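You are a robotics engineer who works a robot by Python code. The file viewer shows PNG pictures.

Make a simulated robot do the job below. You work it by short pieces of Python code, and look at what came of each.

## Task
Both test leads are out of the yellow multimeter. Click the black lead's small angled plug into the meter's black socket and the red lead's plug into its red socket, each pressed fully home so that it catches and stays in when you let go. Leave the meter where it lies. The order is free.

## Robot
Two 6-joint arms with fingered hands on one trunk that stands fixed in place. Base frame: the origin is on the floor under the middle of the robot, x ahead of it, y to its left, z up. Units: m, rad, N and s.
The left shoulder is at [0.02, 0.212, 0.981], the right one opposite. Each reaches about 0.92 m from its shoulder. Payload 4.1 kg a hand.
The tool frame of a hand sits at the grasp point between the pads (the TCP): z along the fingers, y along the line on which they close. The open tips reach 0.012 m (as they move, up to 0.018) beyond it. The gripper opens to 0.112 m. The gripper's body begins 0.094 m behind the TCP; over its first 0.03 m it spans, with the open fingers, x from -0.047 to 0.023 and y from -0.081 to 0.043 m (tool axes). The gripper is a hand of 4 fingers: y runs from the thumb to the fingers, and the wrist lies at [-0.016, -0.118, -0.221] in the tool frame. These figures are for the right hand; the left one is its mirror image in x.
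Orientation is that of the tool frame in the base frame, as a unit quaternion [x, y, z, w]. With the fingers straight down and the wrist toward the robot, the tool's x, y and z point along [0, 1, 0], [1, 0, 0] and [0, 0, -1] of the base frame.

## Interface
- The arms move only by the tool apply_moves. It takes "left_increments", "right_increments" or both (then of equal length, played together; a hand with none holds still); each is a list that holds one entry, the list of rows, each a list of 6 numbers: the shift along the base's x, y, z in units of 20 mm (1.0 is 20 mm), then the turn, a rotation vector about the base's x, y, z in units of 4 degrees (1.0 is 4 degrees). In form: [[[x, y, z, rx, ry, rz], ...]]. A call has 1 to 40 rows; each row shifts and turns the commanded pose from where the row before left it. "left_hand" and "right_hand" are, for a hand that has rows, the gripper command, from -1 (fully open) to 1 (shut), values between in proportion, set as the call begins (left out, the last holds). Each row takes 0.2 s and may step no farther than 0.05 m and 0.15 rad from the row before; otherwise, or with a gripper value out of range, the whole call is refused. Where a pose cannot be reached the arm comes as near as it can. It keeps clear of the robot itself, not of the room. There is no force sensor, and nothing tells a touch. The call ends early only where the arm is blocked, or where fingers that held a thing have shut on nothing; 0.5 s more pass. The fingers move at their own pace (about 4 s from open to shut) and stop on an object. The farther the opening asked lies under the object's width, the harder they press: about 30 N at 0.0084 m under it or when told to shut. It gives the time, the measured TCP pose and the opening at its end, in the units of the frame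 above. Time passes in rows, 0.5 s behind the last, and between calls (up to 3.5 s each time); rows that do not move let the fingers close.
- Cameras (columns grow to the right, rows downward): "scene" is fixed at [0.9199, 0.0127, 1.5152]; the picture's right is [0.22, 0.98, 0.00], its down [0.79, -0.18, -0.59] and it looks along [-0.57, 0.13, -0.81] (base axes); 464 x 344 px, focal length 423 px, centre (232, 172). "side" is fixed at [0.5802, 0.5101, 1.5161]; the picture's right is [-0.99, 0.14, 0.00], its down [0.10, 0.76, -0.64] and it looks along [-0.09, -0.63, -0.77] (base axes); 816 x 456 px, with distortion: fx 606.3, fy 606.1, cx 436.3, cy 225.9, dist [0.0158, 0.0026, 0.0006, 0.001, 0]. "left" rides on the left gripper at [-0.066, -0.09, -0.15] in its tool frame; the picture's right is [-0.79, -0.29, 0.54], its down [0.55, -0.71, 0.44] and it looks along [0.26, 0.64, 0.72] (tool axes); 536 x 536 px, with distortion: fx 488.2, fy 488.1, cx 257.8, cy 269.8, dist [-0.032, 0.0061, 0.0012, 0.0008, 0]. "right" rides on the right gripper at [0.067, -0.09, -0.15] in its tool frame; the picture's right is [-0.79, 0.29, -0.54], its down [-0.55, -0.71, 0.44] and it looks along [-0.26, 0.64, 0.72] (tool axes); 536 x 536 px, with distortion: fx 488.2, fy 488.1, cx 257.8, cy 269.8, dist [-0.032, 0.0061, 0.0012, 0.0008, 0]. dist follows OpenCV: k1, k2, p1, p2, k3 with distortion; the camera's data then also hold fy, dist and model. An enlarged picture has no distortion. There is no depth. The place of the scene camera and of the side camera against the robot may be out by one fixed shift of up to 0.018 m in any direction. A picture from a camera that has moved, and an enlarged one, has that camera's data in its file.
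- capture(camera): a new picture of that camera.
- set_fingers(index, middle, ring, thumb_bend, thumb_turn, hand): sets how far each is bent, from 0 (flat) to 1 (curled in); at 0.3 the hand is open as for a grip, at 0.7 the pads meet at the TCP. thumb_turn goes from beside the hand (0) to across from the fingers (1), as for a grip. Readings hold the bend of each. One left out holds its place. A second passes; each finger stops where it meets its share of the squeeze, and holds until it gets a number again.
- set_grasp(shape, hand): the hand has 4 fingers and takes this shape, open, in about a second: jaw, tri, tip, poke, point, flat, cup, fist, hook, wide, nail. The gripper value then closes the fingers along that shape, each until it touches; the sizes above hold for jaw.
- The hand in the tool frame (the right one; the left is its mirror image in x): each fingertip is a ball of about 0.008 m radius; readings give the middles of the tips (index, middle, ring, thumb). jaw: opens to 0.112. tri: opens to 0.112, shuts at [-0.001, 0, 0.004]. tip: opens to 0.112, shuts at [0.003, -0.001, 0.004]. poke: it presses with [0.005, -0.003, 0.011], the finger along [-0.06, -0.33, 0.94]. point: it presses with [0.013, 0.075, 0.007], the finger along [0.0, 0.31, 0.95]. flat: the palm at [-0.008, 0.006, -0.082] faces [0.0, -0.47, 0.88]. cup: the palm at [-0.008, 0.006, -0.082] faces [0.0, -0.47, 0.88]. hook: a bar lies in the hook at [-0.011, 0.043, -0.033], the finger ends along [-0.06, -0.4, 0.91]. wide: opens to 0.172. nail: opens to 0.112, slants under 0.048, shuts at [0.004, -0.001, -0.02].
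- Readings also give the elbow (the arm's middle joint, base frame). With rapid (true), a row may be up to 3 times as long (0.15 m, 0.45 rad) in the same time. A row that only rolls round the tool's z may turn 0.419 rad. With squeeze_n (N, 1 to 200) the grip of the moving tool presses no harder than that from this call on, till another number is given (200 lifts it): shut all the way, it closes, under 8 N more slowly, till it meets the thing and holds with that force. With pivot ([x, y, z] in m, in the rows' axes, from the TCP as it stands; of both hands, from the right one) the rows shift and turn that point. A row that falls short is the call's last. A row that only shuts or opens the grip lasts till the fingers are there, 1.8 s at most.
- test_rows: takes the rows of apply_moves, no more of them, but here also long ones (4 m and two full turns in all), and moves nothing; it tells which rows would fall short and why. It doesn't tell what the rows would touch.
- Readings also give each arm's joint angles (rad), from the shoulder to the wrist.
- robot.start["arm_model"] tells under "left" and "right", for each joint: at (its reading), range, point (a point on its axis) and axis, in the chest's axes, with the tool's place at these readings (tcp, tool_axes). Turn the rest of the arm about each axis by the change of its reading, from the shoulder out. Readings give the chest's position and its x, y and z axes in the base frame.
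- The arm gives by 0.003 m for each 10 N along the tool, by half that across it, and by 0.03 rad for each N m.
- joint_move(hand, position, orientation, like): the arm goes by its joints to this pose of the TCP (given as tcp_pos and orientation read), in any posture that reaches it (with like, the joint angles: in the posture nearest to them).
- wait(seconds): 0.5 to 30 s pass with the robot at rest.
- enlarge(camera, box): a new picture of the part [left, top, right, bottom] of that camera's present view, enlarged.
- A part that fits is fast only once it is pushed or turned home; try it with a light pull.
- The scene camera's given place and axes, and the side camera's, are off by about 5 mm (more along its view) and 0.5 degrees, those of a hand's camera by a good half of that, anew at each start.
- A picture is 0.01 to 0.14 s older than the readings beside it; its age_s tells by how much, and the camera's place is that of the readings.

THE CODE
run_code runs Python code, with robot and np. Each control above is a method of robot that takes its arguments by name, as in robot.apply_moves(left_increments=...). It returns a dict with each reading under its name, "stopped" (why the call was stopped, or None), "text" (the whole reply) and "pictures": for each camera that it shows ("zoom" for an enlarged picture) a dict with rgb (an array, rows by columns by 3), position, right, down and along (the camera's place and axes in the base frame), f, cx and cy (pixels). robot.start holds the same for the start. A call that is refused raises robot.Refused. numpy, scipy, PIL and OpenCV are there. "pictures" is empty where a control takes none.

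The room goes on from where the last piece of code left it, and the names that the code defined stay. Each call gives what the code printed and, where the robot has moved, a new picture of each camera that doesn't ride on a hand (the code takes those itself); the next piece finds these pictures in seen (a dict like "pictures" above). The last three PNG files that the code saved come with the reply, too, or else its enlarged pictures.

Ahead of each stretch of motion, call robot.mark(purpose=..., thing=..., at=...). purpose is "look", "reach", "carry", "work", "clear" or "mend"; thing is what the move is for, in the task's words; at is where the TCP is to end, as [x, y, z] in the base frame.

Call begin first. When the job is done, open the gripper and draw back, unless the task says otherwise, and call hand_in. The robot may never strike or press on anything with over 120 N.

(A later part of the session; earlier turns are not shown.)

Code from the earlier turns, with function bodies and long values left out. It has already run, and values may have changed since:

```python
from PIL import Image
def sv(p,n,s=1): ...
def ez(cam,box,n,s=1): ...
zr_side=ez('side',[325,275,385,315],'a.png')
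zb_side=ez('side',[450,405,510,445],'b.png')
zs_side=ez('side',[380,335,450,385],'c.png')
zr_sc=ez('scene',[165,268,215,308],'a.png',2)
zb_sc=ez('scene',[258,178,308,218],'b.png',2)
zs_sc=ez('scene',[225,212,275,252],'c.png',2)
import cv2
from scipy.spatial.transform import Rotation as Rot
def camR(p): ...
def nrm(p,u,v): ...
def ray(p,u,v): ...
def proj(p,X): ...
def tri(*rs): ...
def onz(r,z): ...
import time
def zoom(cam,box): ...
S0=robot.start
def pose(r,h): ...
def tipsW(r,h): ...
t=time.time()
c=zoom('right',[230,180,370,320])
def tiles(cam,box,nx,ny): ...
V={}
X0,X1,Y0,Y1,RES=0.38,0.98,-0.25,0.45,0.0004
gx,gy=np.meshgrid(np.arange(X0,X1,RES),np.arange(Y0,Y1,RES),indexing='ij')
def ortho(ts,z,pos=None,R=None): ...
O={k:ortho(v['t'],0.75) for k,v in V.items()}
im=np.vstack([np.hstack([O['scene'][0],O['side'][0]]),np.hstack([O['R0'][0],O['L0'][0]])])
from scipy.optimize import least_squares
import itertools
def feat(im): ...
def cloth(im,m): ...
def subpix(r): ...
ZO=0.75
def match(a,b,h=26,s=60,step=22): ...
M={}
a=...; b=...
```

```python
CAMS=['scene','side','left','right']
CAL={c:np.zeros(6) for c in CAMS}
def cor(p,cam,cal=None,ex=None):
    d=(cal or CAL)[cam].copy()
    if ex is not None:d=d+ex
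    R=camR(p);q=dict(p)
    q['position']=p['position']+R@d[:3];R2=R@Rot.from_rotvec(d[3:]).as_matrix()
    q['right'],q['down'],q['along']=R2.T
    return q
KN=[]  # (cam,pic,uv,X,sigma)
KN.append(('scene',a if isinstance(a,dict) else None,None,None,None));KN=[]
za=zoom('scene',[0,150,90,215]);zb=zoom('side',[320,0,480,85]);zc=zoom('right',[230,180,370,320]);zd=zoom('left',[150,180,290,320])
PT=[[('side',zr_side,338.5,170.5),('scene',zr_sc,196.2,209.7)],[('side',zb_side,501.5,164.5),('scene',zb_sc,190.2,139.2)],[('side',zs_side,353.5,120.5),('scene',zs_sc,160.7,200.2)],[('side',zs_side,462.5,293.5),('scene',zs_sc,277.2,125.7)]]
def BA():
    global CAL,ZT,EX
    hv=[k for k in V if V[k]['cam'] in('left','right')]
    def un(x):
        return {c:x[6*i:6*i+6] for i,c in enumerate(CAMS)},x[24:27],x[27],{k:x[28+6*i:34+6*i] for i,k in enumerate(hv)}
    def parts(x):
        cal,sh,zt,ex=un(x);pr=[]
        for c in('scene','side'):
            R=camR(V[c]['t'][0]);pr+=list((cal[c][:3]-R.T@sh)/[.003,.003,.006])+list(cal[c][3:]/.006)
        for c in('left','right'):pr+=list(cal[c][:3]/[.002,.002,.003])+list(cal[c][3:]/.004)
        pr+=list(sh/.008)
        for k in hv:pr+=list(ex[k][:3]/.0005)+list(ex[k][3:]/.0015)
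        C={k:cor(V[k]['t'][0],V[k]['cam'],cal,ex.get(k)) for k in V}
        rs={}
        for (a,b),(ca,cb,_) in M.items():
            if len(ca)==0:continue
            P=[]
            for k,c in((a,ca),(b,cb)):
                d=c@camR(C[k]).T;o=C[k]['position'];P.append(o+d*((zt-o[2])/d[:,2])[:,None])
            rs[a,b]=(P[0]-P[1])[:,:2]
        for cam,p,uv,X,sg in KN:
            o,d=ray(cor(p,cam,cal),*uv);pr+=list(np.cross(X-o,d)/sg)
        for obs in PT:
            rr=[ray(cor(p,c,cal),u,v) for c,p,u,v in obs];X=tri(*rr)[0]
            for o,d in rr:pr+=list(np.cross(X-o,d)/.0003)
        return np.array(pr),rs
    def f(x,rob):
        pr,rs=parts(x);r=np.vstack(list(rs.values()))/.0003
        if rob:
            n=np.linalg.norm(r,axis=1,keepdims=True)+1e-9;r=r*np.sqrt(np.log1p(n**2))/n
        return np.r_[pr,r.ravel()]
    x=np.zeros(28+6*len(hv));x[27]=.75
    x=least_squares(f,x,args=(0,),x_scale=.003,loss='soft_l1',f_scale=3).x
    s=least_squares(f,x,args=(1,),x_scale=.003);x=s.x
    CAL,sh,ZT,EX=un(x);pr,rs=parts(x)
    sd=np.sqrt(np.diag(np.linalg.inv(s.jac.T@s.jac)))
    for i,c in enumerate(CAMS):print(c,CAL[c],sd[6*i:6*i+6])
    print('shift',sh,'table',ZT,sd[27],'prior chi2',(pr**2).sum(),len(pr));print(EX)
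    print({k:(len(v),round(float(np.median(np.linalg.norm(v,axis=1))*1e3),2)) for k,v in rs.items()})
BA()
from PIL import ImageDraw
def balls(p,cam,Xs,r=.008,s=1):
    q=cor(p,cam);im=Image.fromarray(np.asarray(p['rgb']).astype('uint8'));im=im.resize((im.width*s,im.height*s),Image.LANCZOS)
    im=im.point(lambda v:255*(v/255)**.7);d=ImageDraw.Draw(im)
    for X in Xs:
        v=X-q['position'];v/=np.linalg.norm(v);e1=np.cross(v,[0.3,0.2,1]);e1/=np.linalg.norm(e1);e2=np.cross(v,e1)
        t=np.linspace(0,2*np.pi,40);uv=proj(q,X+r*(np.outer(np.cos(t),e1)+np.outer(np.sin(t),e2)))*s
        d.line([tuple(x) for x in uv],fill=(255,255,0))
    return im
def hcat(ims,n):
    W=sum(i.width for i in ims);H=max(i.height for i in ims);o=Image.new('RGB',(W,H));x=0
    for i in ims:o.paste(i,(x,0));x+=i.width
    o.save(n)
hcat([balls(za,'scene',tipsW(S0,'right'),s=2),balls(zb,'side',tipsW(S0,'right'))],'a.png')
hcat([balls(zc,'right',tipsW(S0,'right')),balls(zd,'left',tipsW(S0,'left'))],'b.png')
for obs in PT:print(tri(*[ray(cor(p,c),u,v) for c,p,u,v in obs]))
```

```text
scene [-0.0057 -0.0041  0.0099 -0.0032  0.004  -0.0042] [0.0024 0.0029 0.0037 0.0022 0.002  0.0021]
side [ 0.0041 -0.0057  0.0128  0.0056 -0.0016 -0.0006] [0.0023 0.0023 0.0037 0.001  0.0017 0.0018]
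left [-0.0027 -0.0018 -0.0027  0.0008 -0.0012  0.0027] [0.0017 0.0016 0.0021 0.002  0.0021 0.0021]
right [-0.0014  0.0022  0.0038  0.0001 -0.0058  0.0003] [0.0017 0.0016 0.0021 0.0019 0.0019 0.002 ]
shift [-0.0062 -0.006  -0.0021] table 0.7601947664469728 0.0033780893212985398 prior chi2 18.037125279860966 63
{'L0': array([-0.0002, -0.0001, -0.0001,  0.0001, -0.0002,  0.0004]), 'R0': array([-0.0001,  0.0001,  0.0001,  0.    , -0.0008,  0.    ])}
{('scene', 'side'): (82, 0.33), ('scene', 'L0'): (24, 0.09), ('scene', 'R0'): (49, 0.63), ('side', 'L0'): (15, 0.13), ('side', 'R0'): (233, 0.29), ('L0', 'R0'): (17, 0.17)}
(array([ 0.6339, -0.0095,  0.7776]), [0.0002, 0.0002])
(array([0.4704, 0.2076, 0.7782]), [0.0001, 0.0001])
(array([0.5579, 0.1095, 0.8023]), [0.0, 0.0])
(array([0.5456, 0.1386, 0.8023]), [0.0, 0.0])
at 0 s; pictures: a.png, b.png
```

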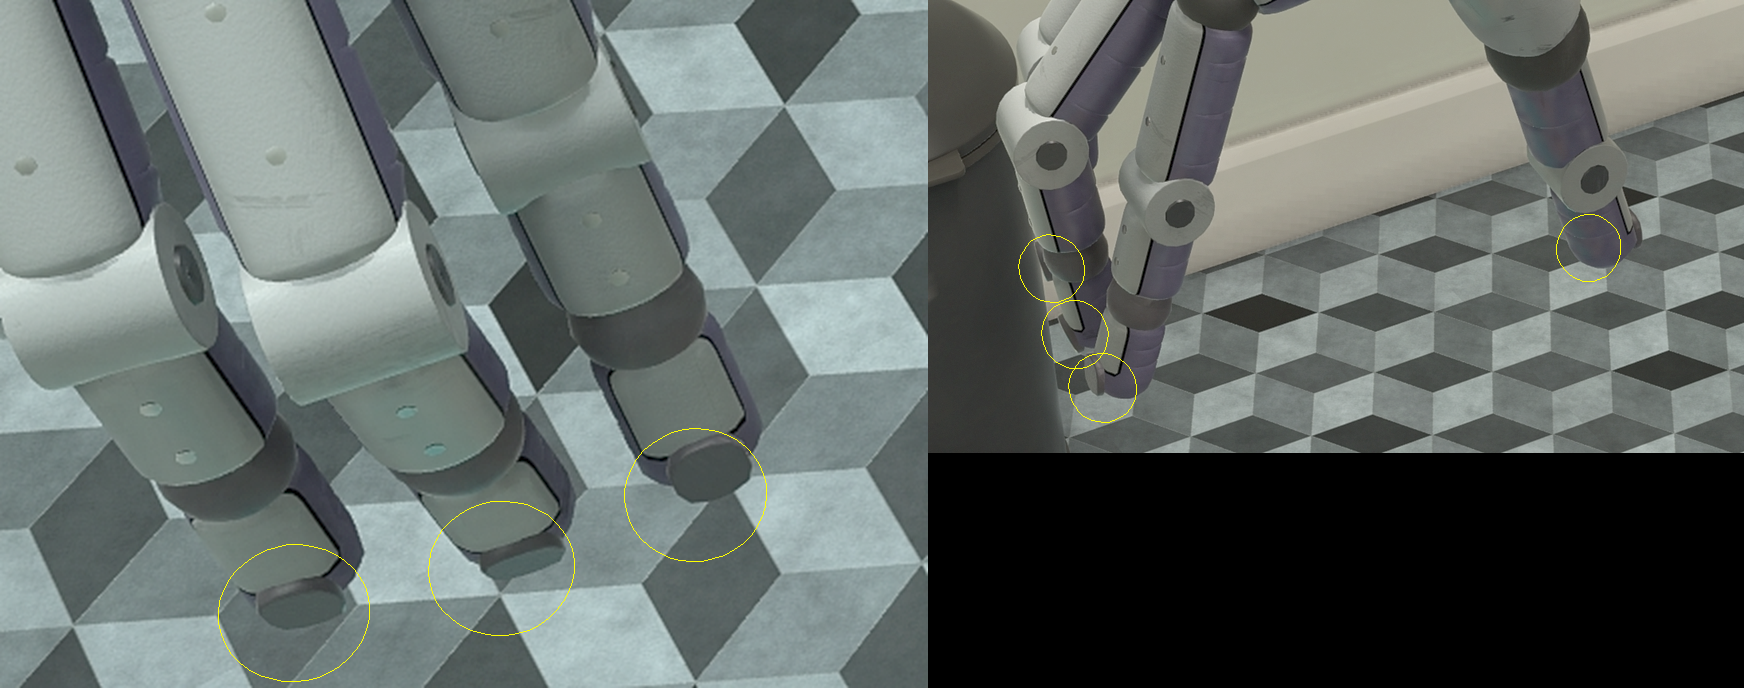

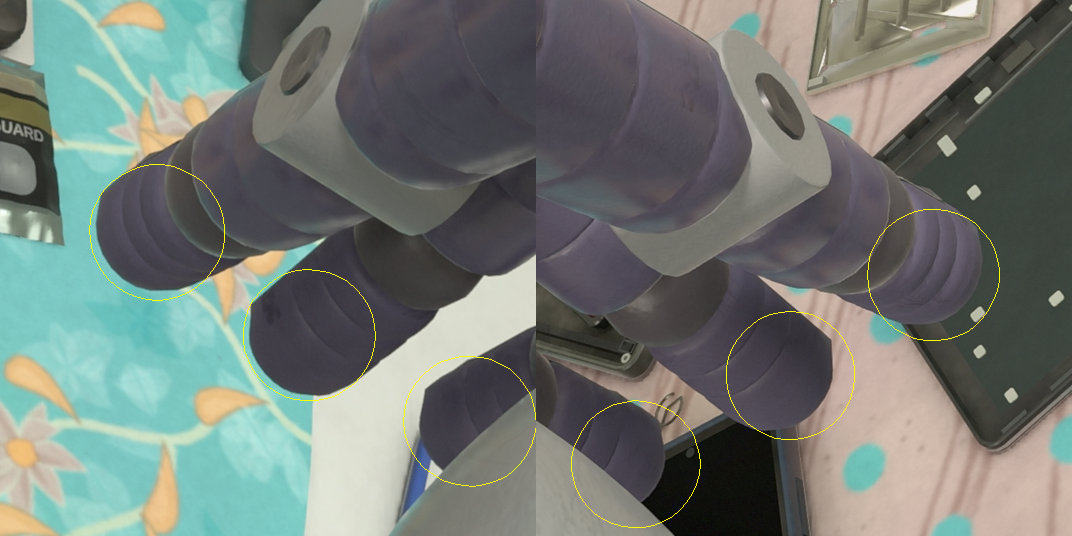

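```python
C={k:cor(V[k]['t'][0],V[k]['cam'],CAL,EX.get(k)) for k in V}
im=Image.fromarray(O['side'][0]).resize((1312,1125));d=ImageDraw.Draw(im)
for (a,b),col in ((('scene','side'),'red'),(('side','R0'),'blue'),(('scene','R0'),'black')):
    ca,cb,o=M[a,b]
    for i in range(len(o)):
        P=[onz((C[k]['position'],camR(C[k])@c),ZT) for k,c in((a,ca[i]),(b,cb[i]))]
        u=np.array([(P[0][1]-Y0),(P[0][0]-X0)])/RES*.75;e=(P[0]-P[1])[[1,0]]*30000
        d.line([tuple(u),tuple(u+e)],fill=col,width=2);d.ellipse([*(u-2),*(u+2)],fill=col)
im.save('a.png')
Fs=tiles('scene',[0,0,464,344],3,3);Fd=tiles('side',[320,0,816,456],2,3)
sav=gx,gy
gx,gy=np.meshgrid(np.arange(-.6,.6,.0015),np.arange(-1.2,.4,.0015),indexing='ij')
FO={c:ortho(t,0,C[c]['position'],camR(C[c])) for c,t in(('scene',Fs),('side',Fd))}
gx,gy=sav
Image.fromarray(np.hstack([FO['scene'][0],FO['side'][0]])).save('b.png')
```

```text
at 0 s; pictures: a.png
```

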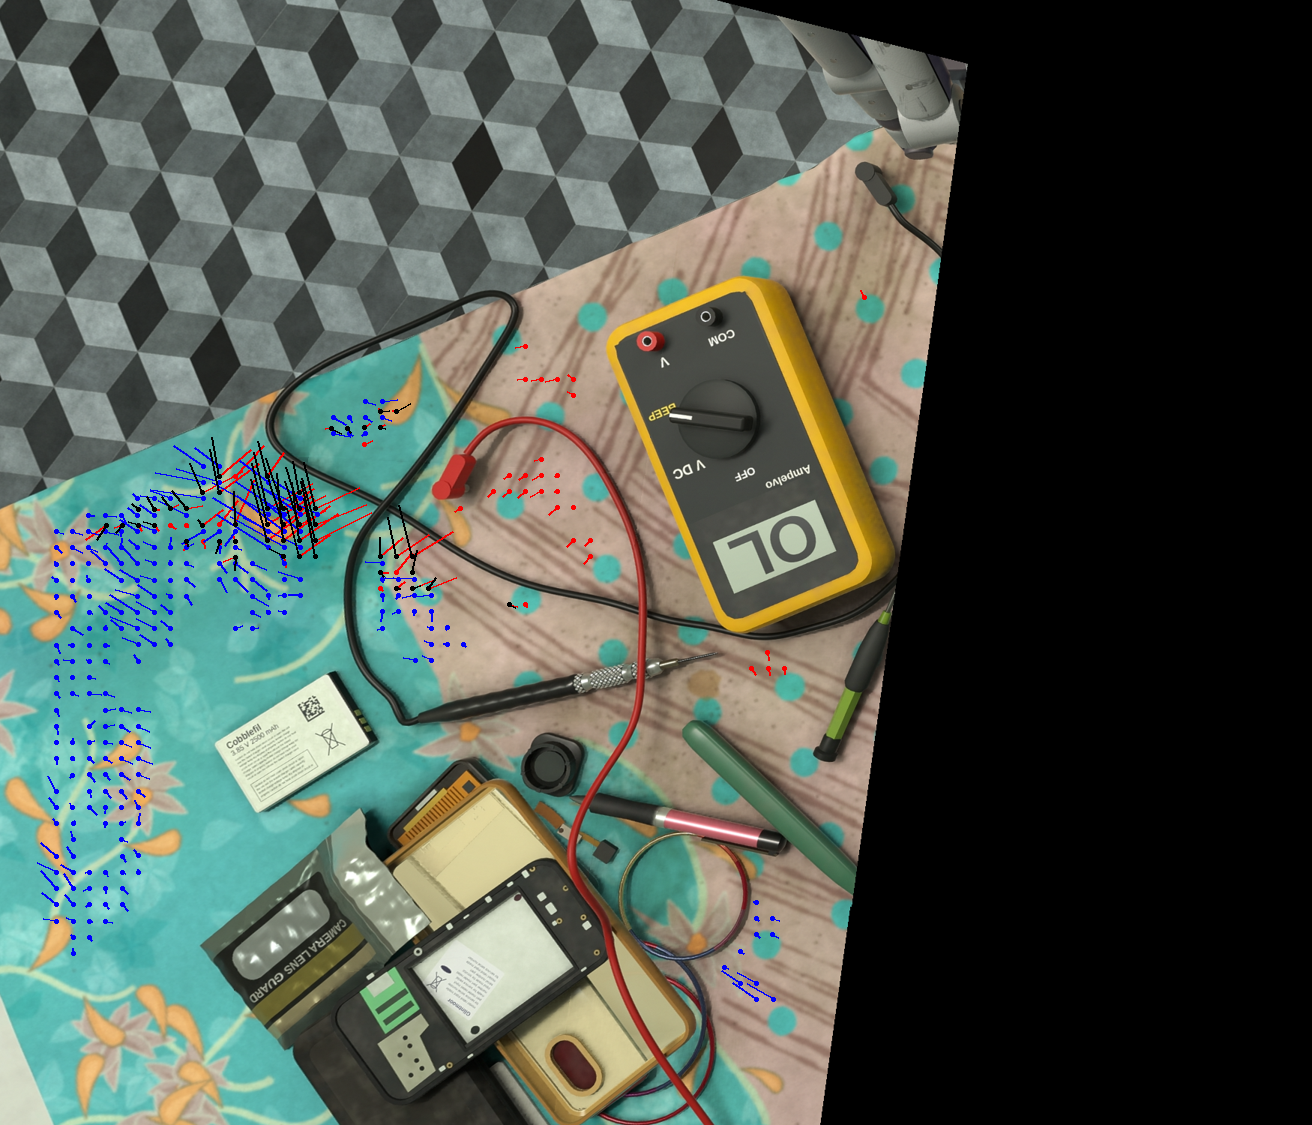

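```python
import os
print(os.listdir('.'),os.path.getsize('a.png'),os.path.getsize('b.png'))
Image.fromarray(np.hstack([FO['scene'][0],FO['side'][0]])).resize((1400,525)).save('c.png')
A,B=[feat(FO[c][0])[...,0] for c in('scene','side')]
h,s=30,22;out=[]
for i in range(h+s,A.shape[0]-h-s-1,25):
    for j in range(h+s,A.shape[1]-h-s-1,25):
        if not(FO['scene'][1][i-h:i+h,j-h:j+h].all() and FO['side'][1][i-h:i+h,j-h:j+h].all()):continue
        q=subpix(cv2.matchTemplate(B[i-h-s:i+h+s+1,j-h-s:j+h+s+1],A[i-h:i+h+1,j-h:j+h+1],cv2.TM_CCOEFF_NORMED))
        if q is None or q[1]<.93:continue
        ii,jj=q[0]-s+[i,j];out.append([-.6+i*.0015,-1.2+j*.0015,0,-.6+ii*.0015,-1.2+jj*.0015,0])
out=np.array(out);print(len(out),(out[:,3:]-out[:,:3]).mean(0),(out[:,3:]-out[:,:3]).std(0))
FM=((out[:,:3]-C['scene']['position'])@camR(C['scene']),(out[:,3:]-C['side']['position'])@camR(C['side']))
```

```text
['now.json', '.link', '.new', 'a.png', '.mark', 'c.png', '.shown', 'printed.txt', 'pics', 'b.png'] 1455656 1672361
99 [ 0.0059 -0.0043  0.    ] [0.0003 0.0003 0.    ]
at 0 s; pictures: c.png
```

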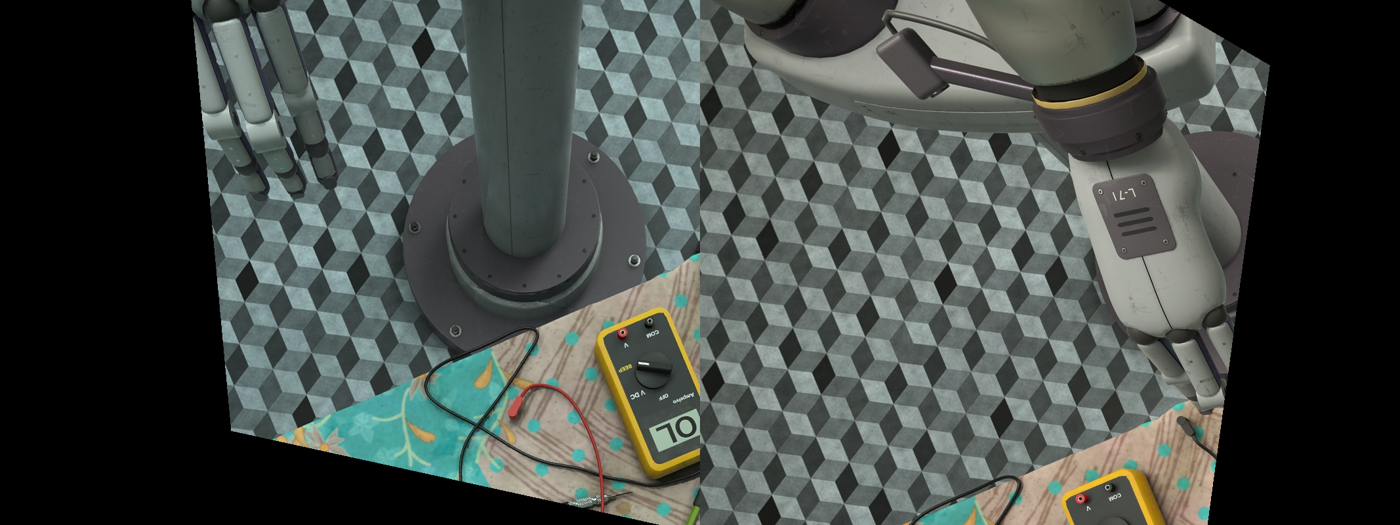

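```python
def tracks():
    T={}
    for (a,b),(ca,cb,o) in M.items():
        for i in range(len(o)):
            t=T.setdefault((a,round(o[i,0],4),round(o[i,1],4)),{a:ca[i]});t[b]=cb[i]
    ks=list(V);D=np.zeros((len(T),len(ks),3));W=np.zeros((len(T),len(ks)))
    for n,t in enumerate(T.values()):
        for k,c in t.items():D[n,ks.index(k)]=c/np.linalg.norm(c);W[n,ks.index(k)]=1
    return ks,D,W
def BA():
    global CAL,ZT,EX
    hv=[k for k in V if V[k]['cam'] in('left','right')];ks,D,W=tracks()
    def un(x):
        return {c:x[6*i:6*i+6] for i,c in enumerate(CAMS)},x[24:27],x[27],{k:x[28+6*i:34+6*i] for i,k in enumerate(hv)}
    def parts(x):
        cal,sh,zt,ex=un(x);pr=[]
        for c in('scene','side'):
            R=camR(V[c]['t'][0]);pr+=list((cal[c][:3]-R.T@sh)/[.003,.003,.006])+list(cal[c][3:]/.006)
        for c in('left','right'):pr+=list(cal[c][:3]/[.002,.002,.003])+list(cal[c][3:]/.004)
        pr+=list(sh/.008)
        for k in hv:pr+=list(ex[k][:3]/.0004)+list(ex[k][3:]/.0012)
        C={k:cor(V[k]['t'][0],V[k]['cam'],cal,ex.get(k)) for k in V}
        d=np.stack([D[:,i]@camR(C[k]).T for i,k in enumerate(ks)],1);o=np.array([C[k]['position'] for k in ks])
        Pm=(np.eye(3)-d[...,None]*d[...,None,:])*W[...,None,None]
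        X=np.linalg.solve(Pm.sum(1),np.einsum('nkij,kj->ni',Pm,o)[...,None])[...,0]
        r=np.cross(X[:,None]-o,d)[W>0]
        P=[]
        for k,c in zip(('scene','side'),FM):
            dd=c@camR(C[k]).T;oo=C[k]['position'];P.append(oo+dd*(-oo[2]/dd[:,2])[:,None])
        fl=(P[0]-P[1])[:,:2]
        for cam,p,uv,Xk,sg in KN:
            oo,dd=ray(cor(p,cam,cal),*uv);pr+=list(np.cross(Xk-oo,dd)/sg)
        for obs in PT:
            rr=[ray(cor(p,V[c]['cam'],cal,ex.get(c)),u,v) for c,p,u,v in obs];Xk=tri(*rr)[0]
            for oo,dd in rr:pr+=list(np.cross(Xk-oo,dd)/.0001)
        return np.array(pr),r,X[:,2]-zt,fl
    def f(x,rob):
        pr,r,dz,fl=parts(x);r=r/.00015
        if rob:
            n=np.linalg.norm(r,axis=1,keepdims=True)+1e-9;r=r*np.sqrt(np.log1p(n**2))/n
            dz=np.sign(dz)*np.sqrt(np.log1p((dz/.0007)**2))*.0007
        return np.r_[pr,r.ravel(),dz/.002,fl.ravel()/.001]
    x=np.zeros(28+6*len(hv));x[27]=ZT;x[:24]=np.concatenate([CAL[c] for c in CAMS])
    x=least_squares(f,x,args=(0,),x_scale=.003,loss='soft_l1',f_scale=3,max_nfev=15).x
    s=least_squares(f,x,args=(1,),x_scale=.003,max_nfev=30);x=s.x
    CAL,sh,ZT,EX=un(x);pr,r,dz,fl=parts(x)
    sd=np.sqrt(np.diag(np.linalg.inv(s.jac.T@s.jac)))
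    for i,c in enumerate(CAMS):print(c,CAL[c],sd[6*i:6*i+6])
    print('shift',sh,'table',ZT,sd[27],'prior chi2',(pr**2).sum(),len(pr));print(EX)
    print('n',len(dz),'ray mm',np.percentile(np.linalg.norm(r,axis=1),[50,90])*1e3,'dz',np.percentile(dz,[10,50,90]),'floor',fl.mean(0),fl.std(0))
BA()
def cv_(p,k):return cor(p,V[k]['cam'],CAL,EX.get(k))
def pts():
    o=[tri(*[ray(cv_(p,c),u,v) for c,p,u,v in obs]) for obs in PT]
    for x in o:print(x)
    return [x[0] for x in o]
PP=pts()
hcat([balls(za,'scene',tipsW(S0,'right'),s=2),balls(zb,'side',tipsW(S0,'right'))],'a.png')
hcat([balls(zc,'right',tipsW(S0,'right')),balls(zd,'left',tipsW(S0,'left'))],'b.png')
def Ry(deg):
    a=np.radians(deg);y=np.array([np.cos(a),np.sin(a),0]);z=np.array([0,0,-1.]);return np.array([np.cross(y,z),y,z]).T
def rows_from(poses):
    out=[]
    for (p0,R0),(p1,R1) in zip(poses[:-1],poses[1:]):
        out.append([float(v) for v in np.r_[(p1-p0)/.02,np.degrees(Rot.from_matrix(R1@R0.T).as_rotvec())/4]])
    return out
def line(a,b,n,ease=True):
    w=Rot.from_matrix(b[1]@a[1].T).as_rotvec();t=np.arange(n+1)/n
    if ease:t=t*t*(3-2*t)
    return [(a[0]+(b[0]-a[0])*s,Rot.from_rotvec(w*s).as_matrix()@a[1]) for s in t]
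A_=np.array
ps=line(pose(S0,'right'),(A_([.634,-.009,.777]),Ry(62)),8,0)+line((A_([.634,-.009,.84]),Ry(62)),(A_([.558,.11,.84]),Ry(-80)),18,0)+[(A_([.558,.11,.805]),Ry(-80))]
print(robot.test_rows(right_increments=[rows_from(ps)])['text'])
ps=line(pose(S0,'left'),(A_([.47,.208,.777]),Ry(-55)),10,0)+line((A_([.47,.208,.84]),Ry(-55)),(A_([.546,.139,.84]),Ry(25)),12,0)+[(A_([.546,.139,.805]),Ry(25))]
print(robot.test_rows(left_increments=[rows_from(ps)])['text'])
```

```text
scene [-0.0056 -0.0022  0.0039 -0.0061  0.0048 -0.0044] [0.0022 0.0023 0.0025 0.0013 0.0018 0.002 ]
side [ 0.0034 -0.0029  0.0056  0.0059 -0.0029 -0.0004] [0.0021 0.0018 0.0025 0.001  0.0019 0.0019]
left [-0.0024  0.0003 -0.0006  0.0021 -0.0034  0.003 ] [0.0016 0.0015 0.0019 0.002  0.0022 0.002 ]
right [ 0.0003  0.0019  0.0043 -0.0024 -0.0058 -0.0003] [0.0016 0.0015 0.002  0.0019 0.0018 0.002 ]
shift [-0.0041 -0.0043 -0.0013] table 0.7533115803540418 0.001751948318771154 prior chi2 20.03366614130174 63
{'L0': array([-0.0001,  0.    , -0.    ,  0.0002, -0.0003,  0.0003]), 'R0': array([ 0.    ,  0.0001,  0.0001, -0.0002, -0.0005, -0.    ])}
n 363 ray mm [0.037  0.1227] dz [-0.0005  0.      0.0015] floor [-0.  0.] [0.0001 0.0001]
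(array([ 0.6375, -0.0105,  0.771 ]), [0.0002, 0.0002])
(array([0.4716, 0.2095, 0.7707]), [0.0, 0.0])
(array([0.5604, 0.11  , 0.7956]), [0.0, 0.0])
(array([0.5479, 0.1395, 0.7955]), [0.0, 0.0])
right hand would fall short: row 13 (row 13: the arm can't take that pose from this posture; short by 0.006 m and 0.105 rad; another posture of the arm reaches the last pose)
right fingertips at the last pose, as now bent (base frame): [[0.581, 0.05, 0.801], [0.558, 0.045, 0.801], [0.535, 0.041, 0.805], [0.547, 0.173, 0.804]]
left hand would fall short: row 4, 5, 6, 7, 8, 9, 10, 11, 15, 16, 17, 18, 19, 20, 21, 22, 23, 24 (row 4: the arm can't take that pose from this posture; short by 0.014 m and 0.07 rad; another posture of the arm reaches the last pose)
left fingertips at the last pose, as now bent (base frame): [[0.607, 0.155, 0.802], [0.599, 0.176, 0.802], [0.589, 0.197, 0.806], [0.487, 0.112, 0.804]]
at 0 s; pictures: scene, side, a.png, b.png
```

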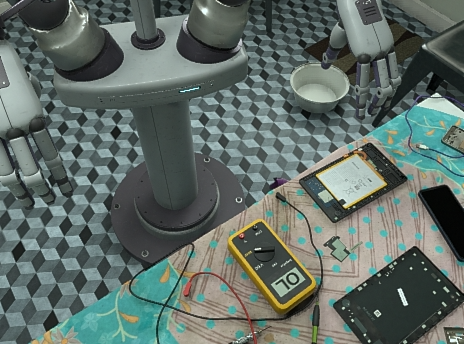

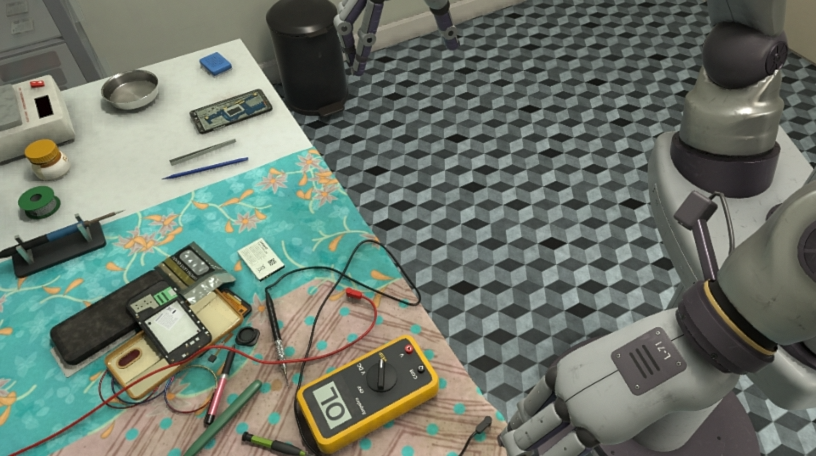

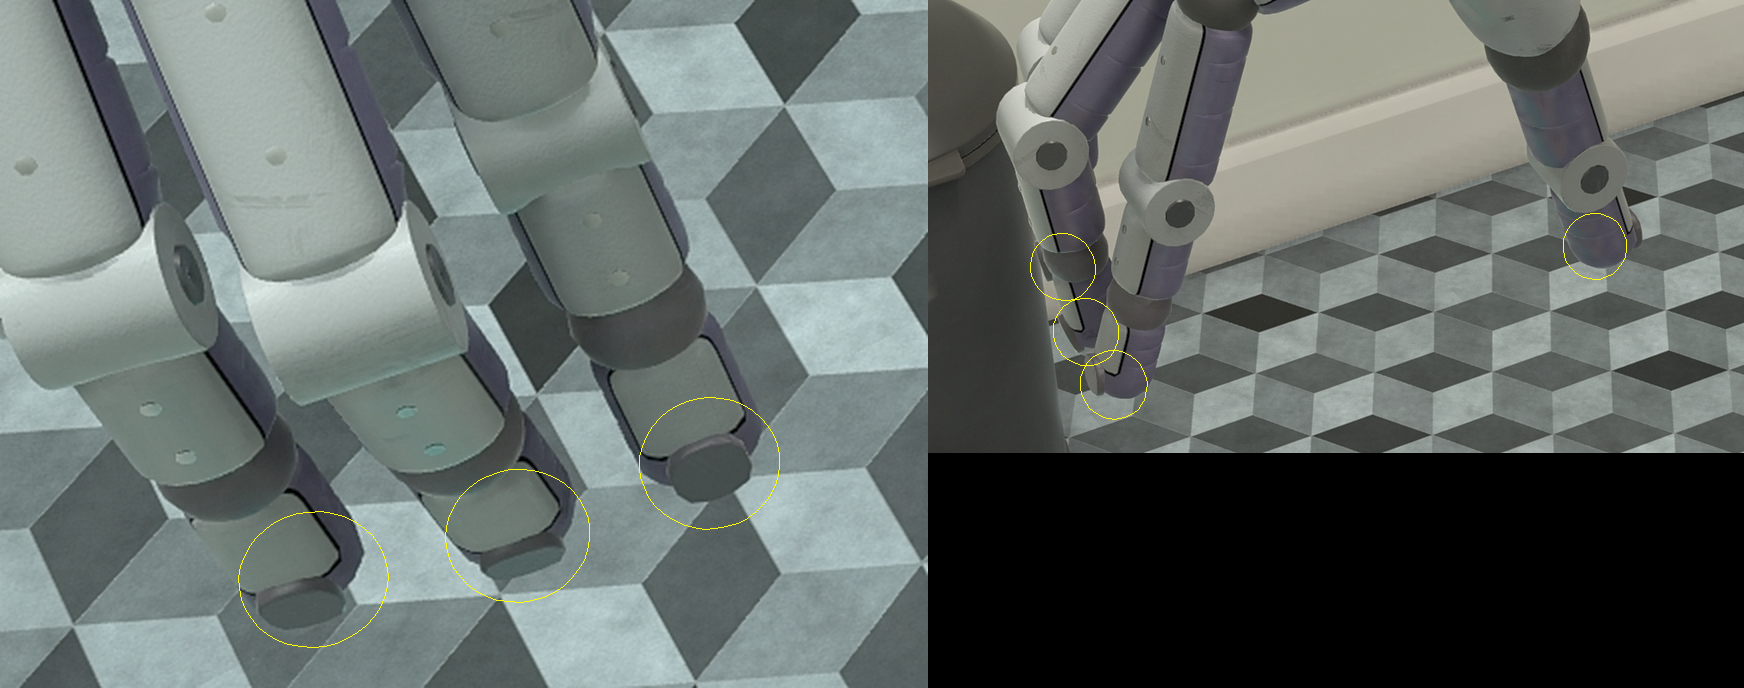

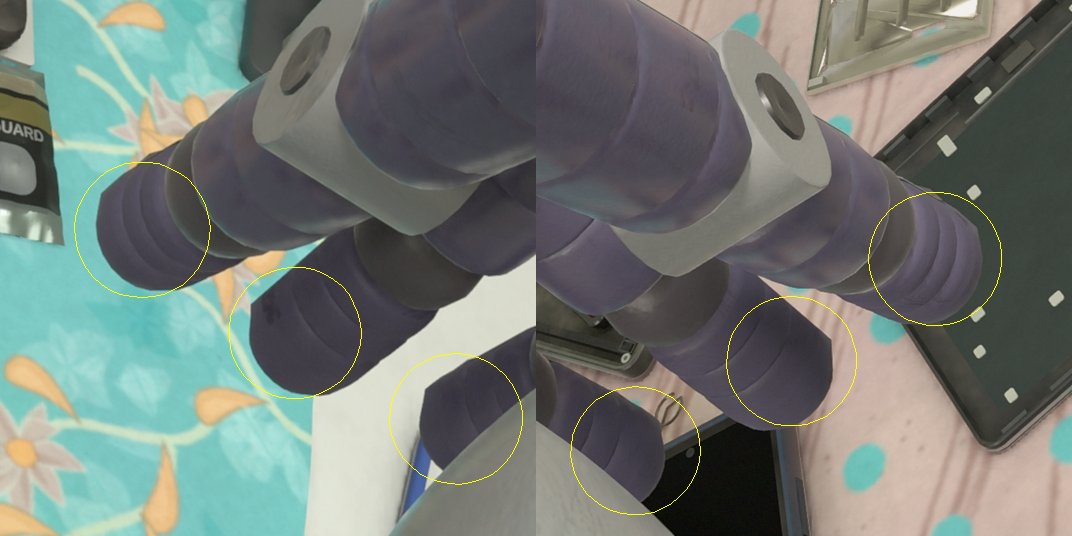

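```python
AM=S0['arm_model']
def fk(h,q,allp=False):
    m=AM[h];R=np.eye(3);t=np.zeros(3);P=[]
    for i in range(7):
        ax=A_(m['axis'][i]);pt=A_(m['point'][i]);P.append(R@pt+t+[0,0,.981])
        if np.linalg.norm(ax)<.5:continue
        Ri=Rot.from_rotvec(ax/np.linalg.norm(ax)*(q[i]-m['at'][i])).as_matrix()
        t=t+R@(pt-Ri@pt);R=R@Ri
    u,_,vt=np.linalg.svd(A_(m['tool_axes']).T)
    out=(R@A_(m['tcp'])+t+[0,0,.981],R@u@vt)
    return (out,A_(P)) if allp else out
IDX=[0,1,3,4,5,6]
def ik(h,ps,q0):
    q=A_(q0,float).copy()
    def f(x):
        q[IDX]=x;p,R=fk(h,q);return np.r_[p-ps[0],.3*Rot.from_matrix(R@ps[1].T).as_rotvec()]
    s=least_squares(f,q[IDX],method='lm');q[IDX]=s.x;return q.copy(),np.linalg.norm(s.fun)
def jpath(h,ps,q0,show=True):
    q=A_(q0);rg=A_(AM[h]['range'])
    for p in ps:
        q,e=ik(h,p,q)
        if show:print(p[0],round(np.degrees(np.arctan2(p[1][1,1],p[1][0,1]))),q[IDX].round(2),round(e,4),'LIM' if((q<rg[:,0])|(q>rg[:,1])).any() else '')
    return q
ps=line(pose(S0,'right'),(A_([.634,-.009,.77]),Ry(62)),8,0)+line((A_([.634,-.009,.83]),Ry(62)),(A_([.558,.11,.83]),Ry(-80)),18,0)+[(A_([.558,.11,.805]),Ry(-80))]
jpath('right',ps,S0['right_joint angles'])
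ps=line(pose(S0,'left'),(A_([.47,.208,.77]),Ry(-55)),10,0)+line((A_([.47,.208,.83]),Ry(-55)),(A_([.546,.139,.83]),Ry(25)),12,0)+[(A_([.546,.139,.805]),Ry(25))]
jpath('left',ps,S0['left_joint angles']);
```

```text
[ 0.5307 -0.1519  1.0676] 12 [-0.42  0.26  1.81 -0.69  0.65  0.57] 0.0 
[ 0.5436 -0.134   1.0304] 18 [-0.39  0.33  1.84 -0.66  0.53  0.47] 0.0 
[ 0.5565 -0.1162  0.9932] 24 [-0.36  0.41  1.83 -0.6   0.43  0.33] 0.0 
[ 0.5694 -0.0983  0.956 ] 31 [-0.34  0.5   1.8  -0.48  0.36  0.13] 0.0 
[ 0.5823 -0.0805  0.9188] 37 [-0.33  0.61  1.72 -0.29  0.33 -0.15] 0.0 
[ 0.5953 -0.0626  0.8816] 43 [-0.31  0.72  1.61 -0.08  0.35 -0.46] 0.0 
[ 0.6082 -0.0447  0.8444] 49 [-0.29  0.83  1.48  0.09  0.4  -0.72] 0.0 
[ 0.6211 -0.0269  0.8072] 56 [-0.27  0.96  1.33  0.21  0.47 -0.93] 0.0 
[ 0.634 -0.009  0.77 ] 62 [-0.26  1.09  1.16  0.28  0.57 -1.09] 0.0 
[ 0.634 -0.009  0.83 ] 62 [-0.29  1.    1.15  0.22  0.66 -0.99] 0.0 
[ 0.6298 -0.0024  0.83  ] 54 [-0.33  0.96  1.28  0.13  0.5  -0.79] 0.0 
[0.6256 0.0042 0.83  ] 46 [-0.36  0.93  1.42 -0.07  0.34 -0.47] 0.0 
[0.6213 0.0108 0.83  ] 38 [-0.38  0.9   1.62 -0.65  0.17  0.23] 0.0 
[0.6171 0.0174 0.83  ] 30 [-0.31  0.88  1.76 -1.71  0.15  1.35] 0.0 
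[0.6129 0.0241 0.83  ] 23 [-0.34  0.88  1.78 -1.84  0.25  1.61] 0.0 
[0.6087 0.0307 0.83  ] 15 [-0.38  0.88  1.8  -1.82  0.36  1.75] 0.0 
[0.6044 0.0373 0.83  ] 7 [-0.43  0.9   1.8  -1.76  0.46  1.85] 0.0 
[0.6002 0.0439 0.83  ] -1 [-0.49  0.92  1.79 -1.66  0.57  1.92] 0.0 
[0.596  0.0505 0.83  ] -9 [-0.54  0.95  1.76 -1.55  0.66  1.98] 0.0 
[0.5918 0.0571 0.83  ] -17 [-0.59  0.98  1.71 -1.44  0.76  2.03] 0.0 
[0.5876 0.0637 0.83  ] -25 [-0.64  1.02  1.64 -1.32  0.86  2.07] 0.0 
[0.5833 0.0703 0.83  ] -33 [-0.68  1.06  1.56 -1.21  0.96  2.11] 0.0 
[0.5791 0.0769 0.83  ] -41 [-0.71  1.11  1.46 -1.11  1.07  2.14] 0.0 
[0.5749 0.0836 0.83  ] -48 [-0.73  1.17  1.34 -1.01  1.18  2.18] 0.0 
[0.5707 0.0902 0.83  ] -56 [-0.75  1.23  1.2  -0.93  1.3   2.21] 0.0 
[0.5664 0.0968 0.83  ] -64 [-0.77  1.31  1.04 -0.85  1.43  2.25] 0.0 
[0.5622 0.1034 0.83  ] -72 [-0.78  1.4   0.83 -0.79  1.58  2.27] 0.0 
[0.558 0.11  0.83 ] -80 [-0.78  1.6   0.37 -0.76  1.83  2.21] 0.0002 
[0.558 0.11  0.805] -80 [-0.77  1.7   0.22 -0.77  1.86  2.17] 0.0 
[0.4295 0.3193 1.0045] 12 [-0.05 -0.06  2.33 -1.18  0.47  1.12] 0.0 
[0.4335 0.3082 0.981 ] 5 [ 0.01 -0.02  2.38 -1.28  0.34  1.11] 0.0 
[0.4376 0.297  0.9576] -2 [ 0.08  0.02  2.41 -1.48  0.21  1.17] 0.0 
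[0.4416 0.2859 0.9341] -8 [ 0.21  0.08  2.42 -1.98  0.07  1.48] 0.0 
[0.4457 0.2748 0.9107] -15 [ 0.28  0.15  2.35 -2.38 -0.03  1.74] 0.0088 
[0.4497 0.2636 0.8872] -22 [ 0.04  0.22  2.31 -0.49  0.03 -0.05] 0.0098 
[0.4538 0.2525 0.8638] -28 [ 0.04  0.29  2.32 -0.47 -0.03 -0.16] 0.0 
[0.4578 0.2414 0.8404] -35 [ 0.1   0.36  2.36 -0.86 -0.13  0.07] 0.0 
[0.4619 0.2303 0.8169] -42 [ 0.14  0.43  2.35 -1.06 -0.19  0.13] 0.0 
[0.4659 0.2191 0.7934] -48 [ 0.17  0.51  2.32 -1.23 -0.23  0.17] 0.0 
[0.47  0.208 0.77 ] -55 [ 0.2   0.59  2.28 -1.4  -0.26  0.21] 0.0 
[0.47  0.208 0.83 ] -55 [ 0.25  0.46  2.24 -2.01 -0.3   0.8 ] 0.0 
[0.4763 0.2022 0.83  ] -48 [ 0.15  0.45  2.3  -1.58 -0.21  0.55] 0.0 
[0.4827 0.1965 0.83  ] -42 [ 0.03  0.46  2.29 -1.01 -0.14  0.18] 0.0 
[0.489  0.1908 0.83  ] -35 [-0.07  0.48  2.19 -0.27 -0.05 -0.35] 0.0 
[0.4953 0.185  0.83  ] -28 [-0.08  0.5   2.1   0.27 -0.03 -0.8 ] 0.0132 
[0.5017 0.1792 0.83  ] -22 [ 0.15  0.51  2.07  2.75  0.05 -3.38] 0.0011 LIM
[0.508  0.1735 0.83  ] -15 [ 0.12  0.51  2.22  3.4   0.24 -3.9 ] 0.0 LIM
[0.5143 0.1678 0.83  ] -8 [ 0.06  0.53  2.26  3.63  0.34 -3.98] 0.0 LIM
[0.5207 0.162  0.83  ] -2 [-0.01  0.55  2.28  3.81  0.44 -3.99] 0.0 LIM
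[0.527  0.1562 0.83  ] 5 [-0.07  0.57  2.28  3.97  0.52 -3.99] 0.0 LIM
[0.5333 0.1505 0.83  ] 12 [-0.14  0.6   2.26  4.12  0.59 -3.97] 0.0 LIM
[0.5397 0.1448 0.83  ] 18 [-0.2   0.63  2.23  4.27  0.66 -3.96] 0.0 LIM
[0.546 0.139 0.83 ] 25 [-0.25  0.66  2.19  4.42  0.72 -3.94] 0.0 LIM
[0.546 0.139 0.805] 25 [-0.22  0.71  2.2   4.32  0.74 -3.86] 0.0 LIM
at 0 s; pictures: none, as the robot has not moved
```

```python
robot.mark(purpose='reach',thing="red lead's plug",at=[0.634,-0.009,0.77])
r=robot.set_grasp(shape='tip',hand='right')
print(r['text'])
sv(robot.capture(camera='right')['pictures']['right'],'a.png')
sv(zoom('side',[320,0,480,85]),'b.png')
```

```text
time_s: 0.9
left_tcp_pos: [0.4295, 0.3193, 1.0045]
left_orientation: [0.632, 0.775, 0.0, 0.0]
left_grip_width: 0.1115
left_shape: jaw
left_bend: [0.3, 0.3, 0.3, 0.3, 0.97]
left_fingertips: [[-0.0118, 0.0635, 0.004], [0.0107, 0.0638, 0.0041], [0.0335, 0.0637, 0.0007], [-0.0002, -0.0634, 0.0027]]
left_joint angles: [-0.052, -0.059, 0.0, 2.328, -1.168, 0.471, 1.11]
left_elbow: [0.0334, 0.3378, 1.3322]
right_tcp_pos: [0.5307, -0.1519, 1.0676]
right_orientation: [0.632, 0.775, 0.0, 0.001]
right_grip_width: 0.1121
right_shape: tip
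right_bend: [0.3, 0.9, 0.9, 0.3, 0.97]
right_fingertips: [[0.0121, 0.0634, 0.0041], [-0.0103, -0.0143, -0.0329], [-0.0267, -0.0175, -0.0379], [0.0, -0.0647, 0.0013]]
right_joint angles: [-0.419, 0.26, 0.0, 1.808, -0.688, 0.654, 0.569]
right_elbow: [0.1396, -0.2828, 1.3278]
chest position: [-0.0002, -0.0003, 0.9809]
chest axes: [[1.0, 0.0, 0.0], [0.0, 1.0, 0.0], [0.0, 0.0, 1.0]]
at 1 s; pictures: scene, side, a.png, b.png
```

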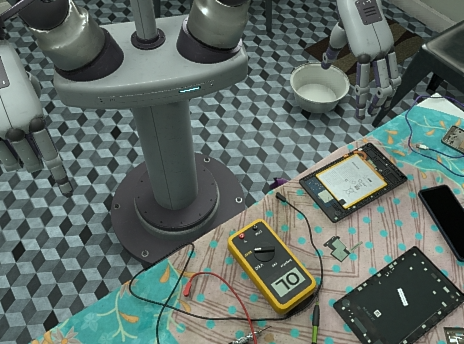

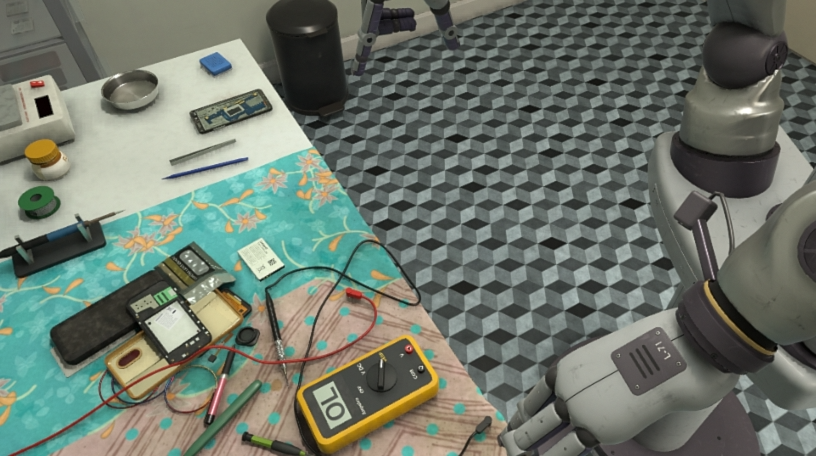

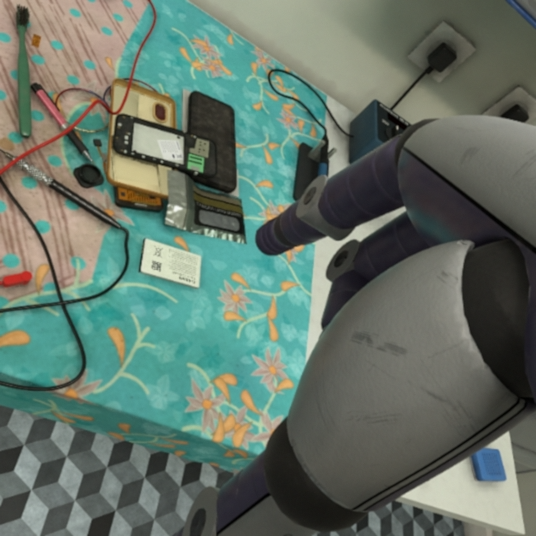

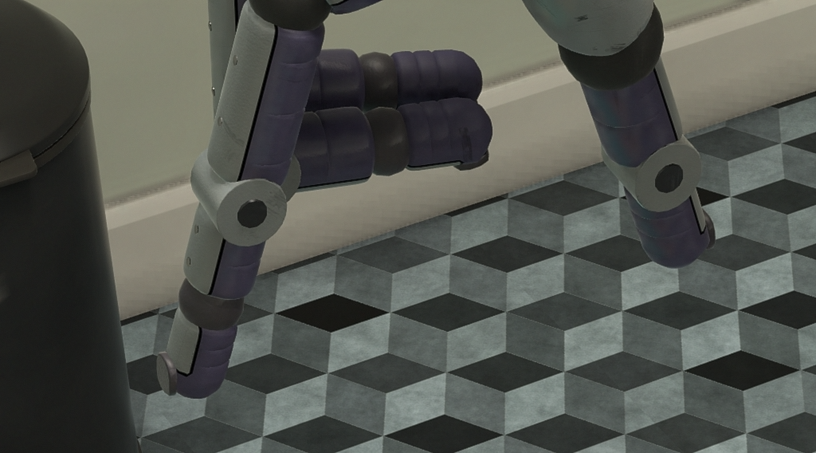

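```python
def T2(pa,ua,pb,ub):return tri(ray(cor(pa,'side'),*ua),ray(cor(pb,'scene'),*ub))
rt=T2(zr_side,(491,238),zr_sc,(231,121))[0];bt=T2(zb_side,(367,305),zb_sc,(257.5,199))[0]
for H,t in((PP[0],rt),(PP[1],bt)):print(t-H,np.degrees(np.arctan2(*(t-H)[[1,0]])),np.linalg.norm((t-H)[:2]))
PL=dict(r=.005,h=.011,pr=.002,pl=.007,w=.004,L=.0215,t=.0005,b=.0085)
def plug_lines(H,R):
    t=np.linspace(0,2*np.pi,33);c=np.c_[np.cos(t),np.sin(t),0*t];g=PL;L=[]
    L+=[c*g['r'],c*g['r']-[0,0,g['h']],c*g['pr']-[0,0,g['h']+g['pl']]]
    t=np.linspace(-np.pi/2,np.pi/2,7);o=np.vstack([[.003,-g['w'],0],np.c_[g['L']-g['w']+g['w']*np.cos(t),g['w']*np.sin(t),0*t],[.003,g['w'],0]])
    L+=[o-[0,0,g['t']],o-[0,0,g['b']]]
    return [l@R.T+H for l in L]
def circ(X,r):
    t=np.linspace(0,2*np.pi,33);return X+r*np.c_[np.cos(t),np.sin(t),0*t]
def draw(q,lines,s=1,crop=None,gam=.7,col=(255,255,0),lines2=()):
    im=Image.fromarray(np.asarray(q['rgb']).astype('uint8'));im=im.resize((int(im.width*s),int(im.height*s)),Image.LANCZOS)
    im=im.point(lambda v:255*(v/255)**gam);d=ImageDraw.Draw(im)
    for l in lines:d.line([tuple(x) for x in proj(q,l)*s],fill=col)
    for l in lines2:d.line([tuple(x) for x in proj(q,l)*s],fill=(0,255,255))
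    if crop is not None:
        u=proj(q,crop[0])*s;w=crop[1]*q['f']*s/np.linalg.norm(crop[0]-q['position']);im=im.crop([int(v) for v in(u[0]-w,u[1]-w,u[0]+w,u[1]+w)])
    return im
Rz=lambda d:Rot.from_euler('z',d,degrees=True).as_matrix()
for n,H,yaw,pa,pb in(('a.png',PP[0],152,zr_side,zr_sc),('b.png',PP[1],35,zb_side,zb_sc)):
    L=plug_lines(H,Rz(yaw));cc=(H+Rz(yaw)@[.008,0,-.006],.022)
    hcat([draw(cor(pa,'side'),L,2,cc),draw(cor(pb,'scene'),L,4,cc)],n)
```

```text
[-0.019   0.0102 -0.0043] 151.8006454490531 0.021522842368631962
[ 0.0173  0.0122 -0.0041] 35.16165726795093 0.02111265265913252
at 1 s; pictures: a.png, b.png
```

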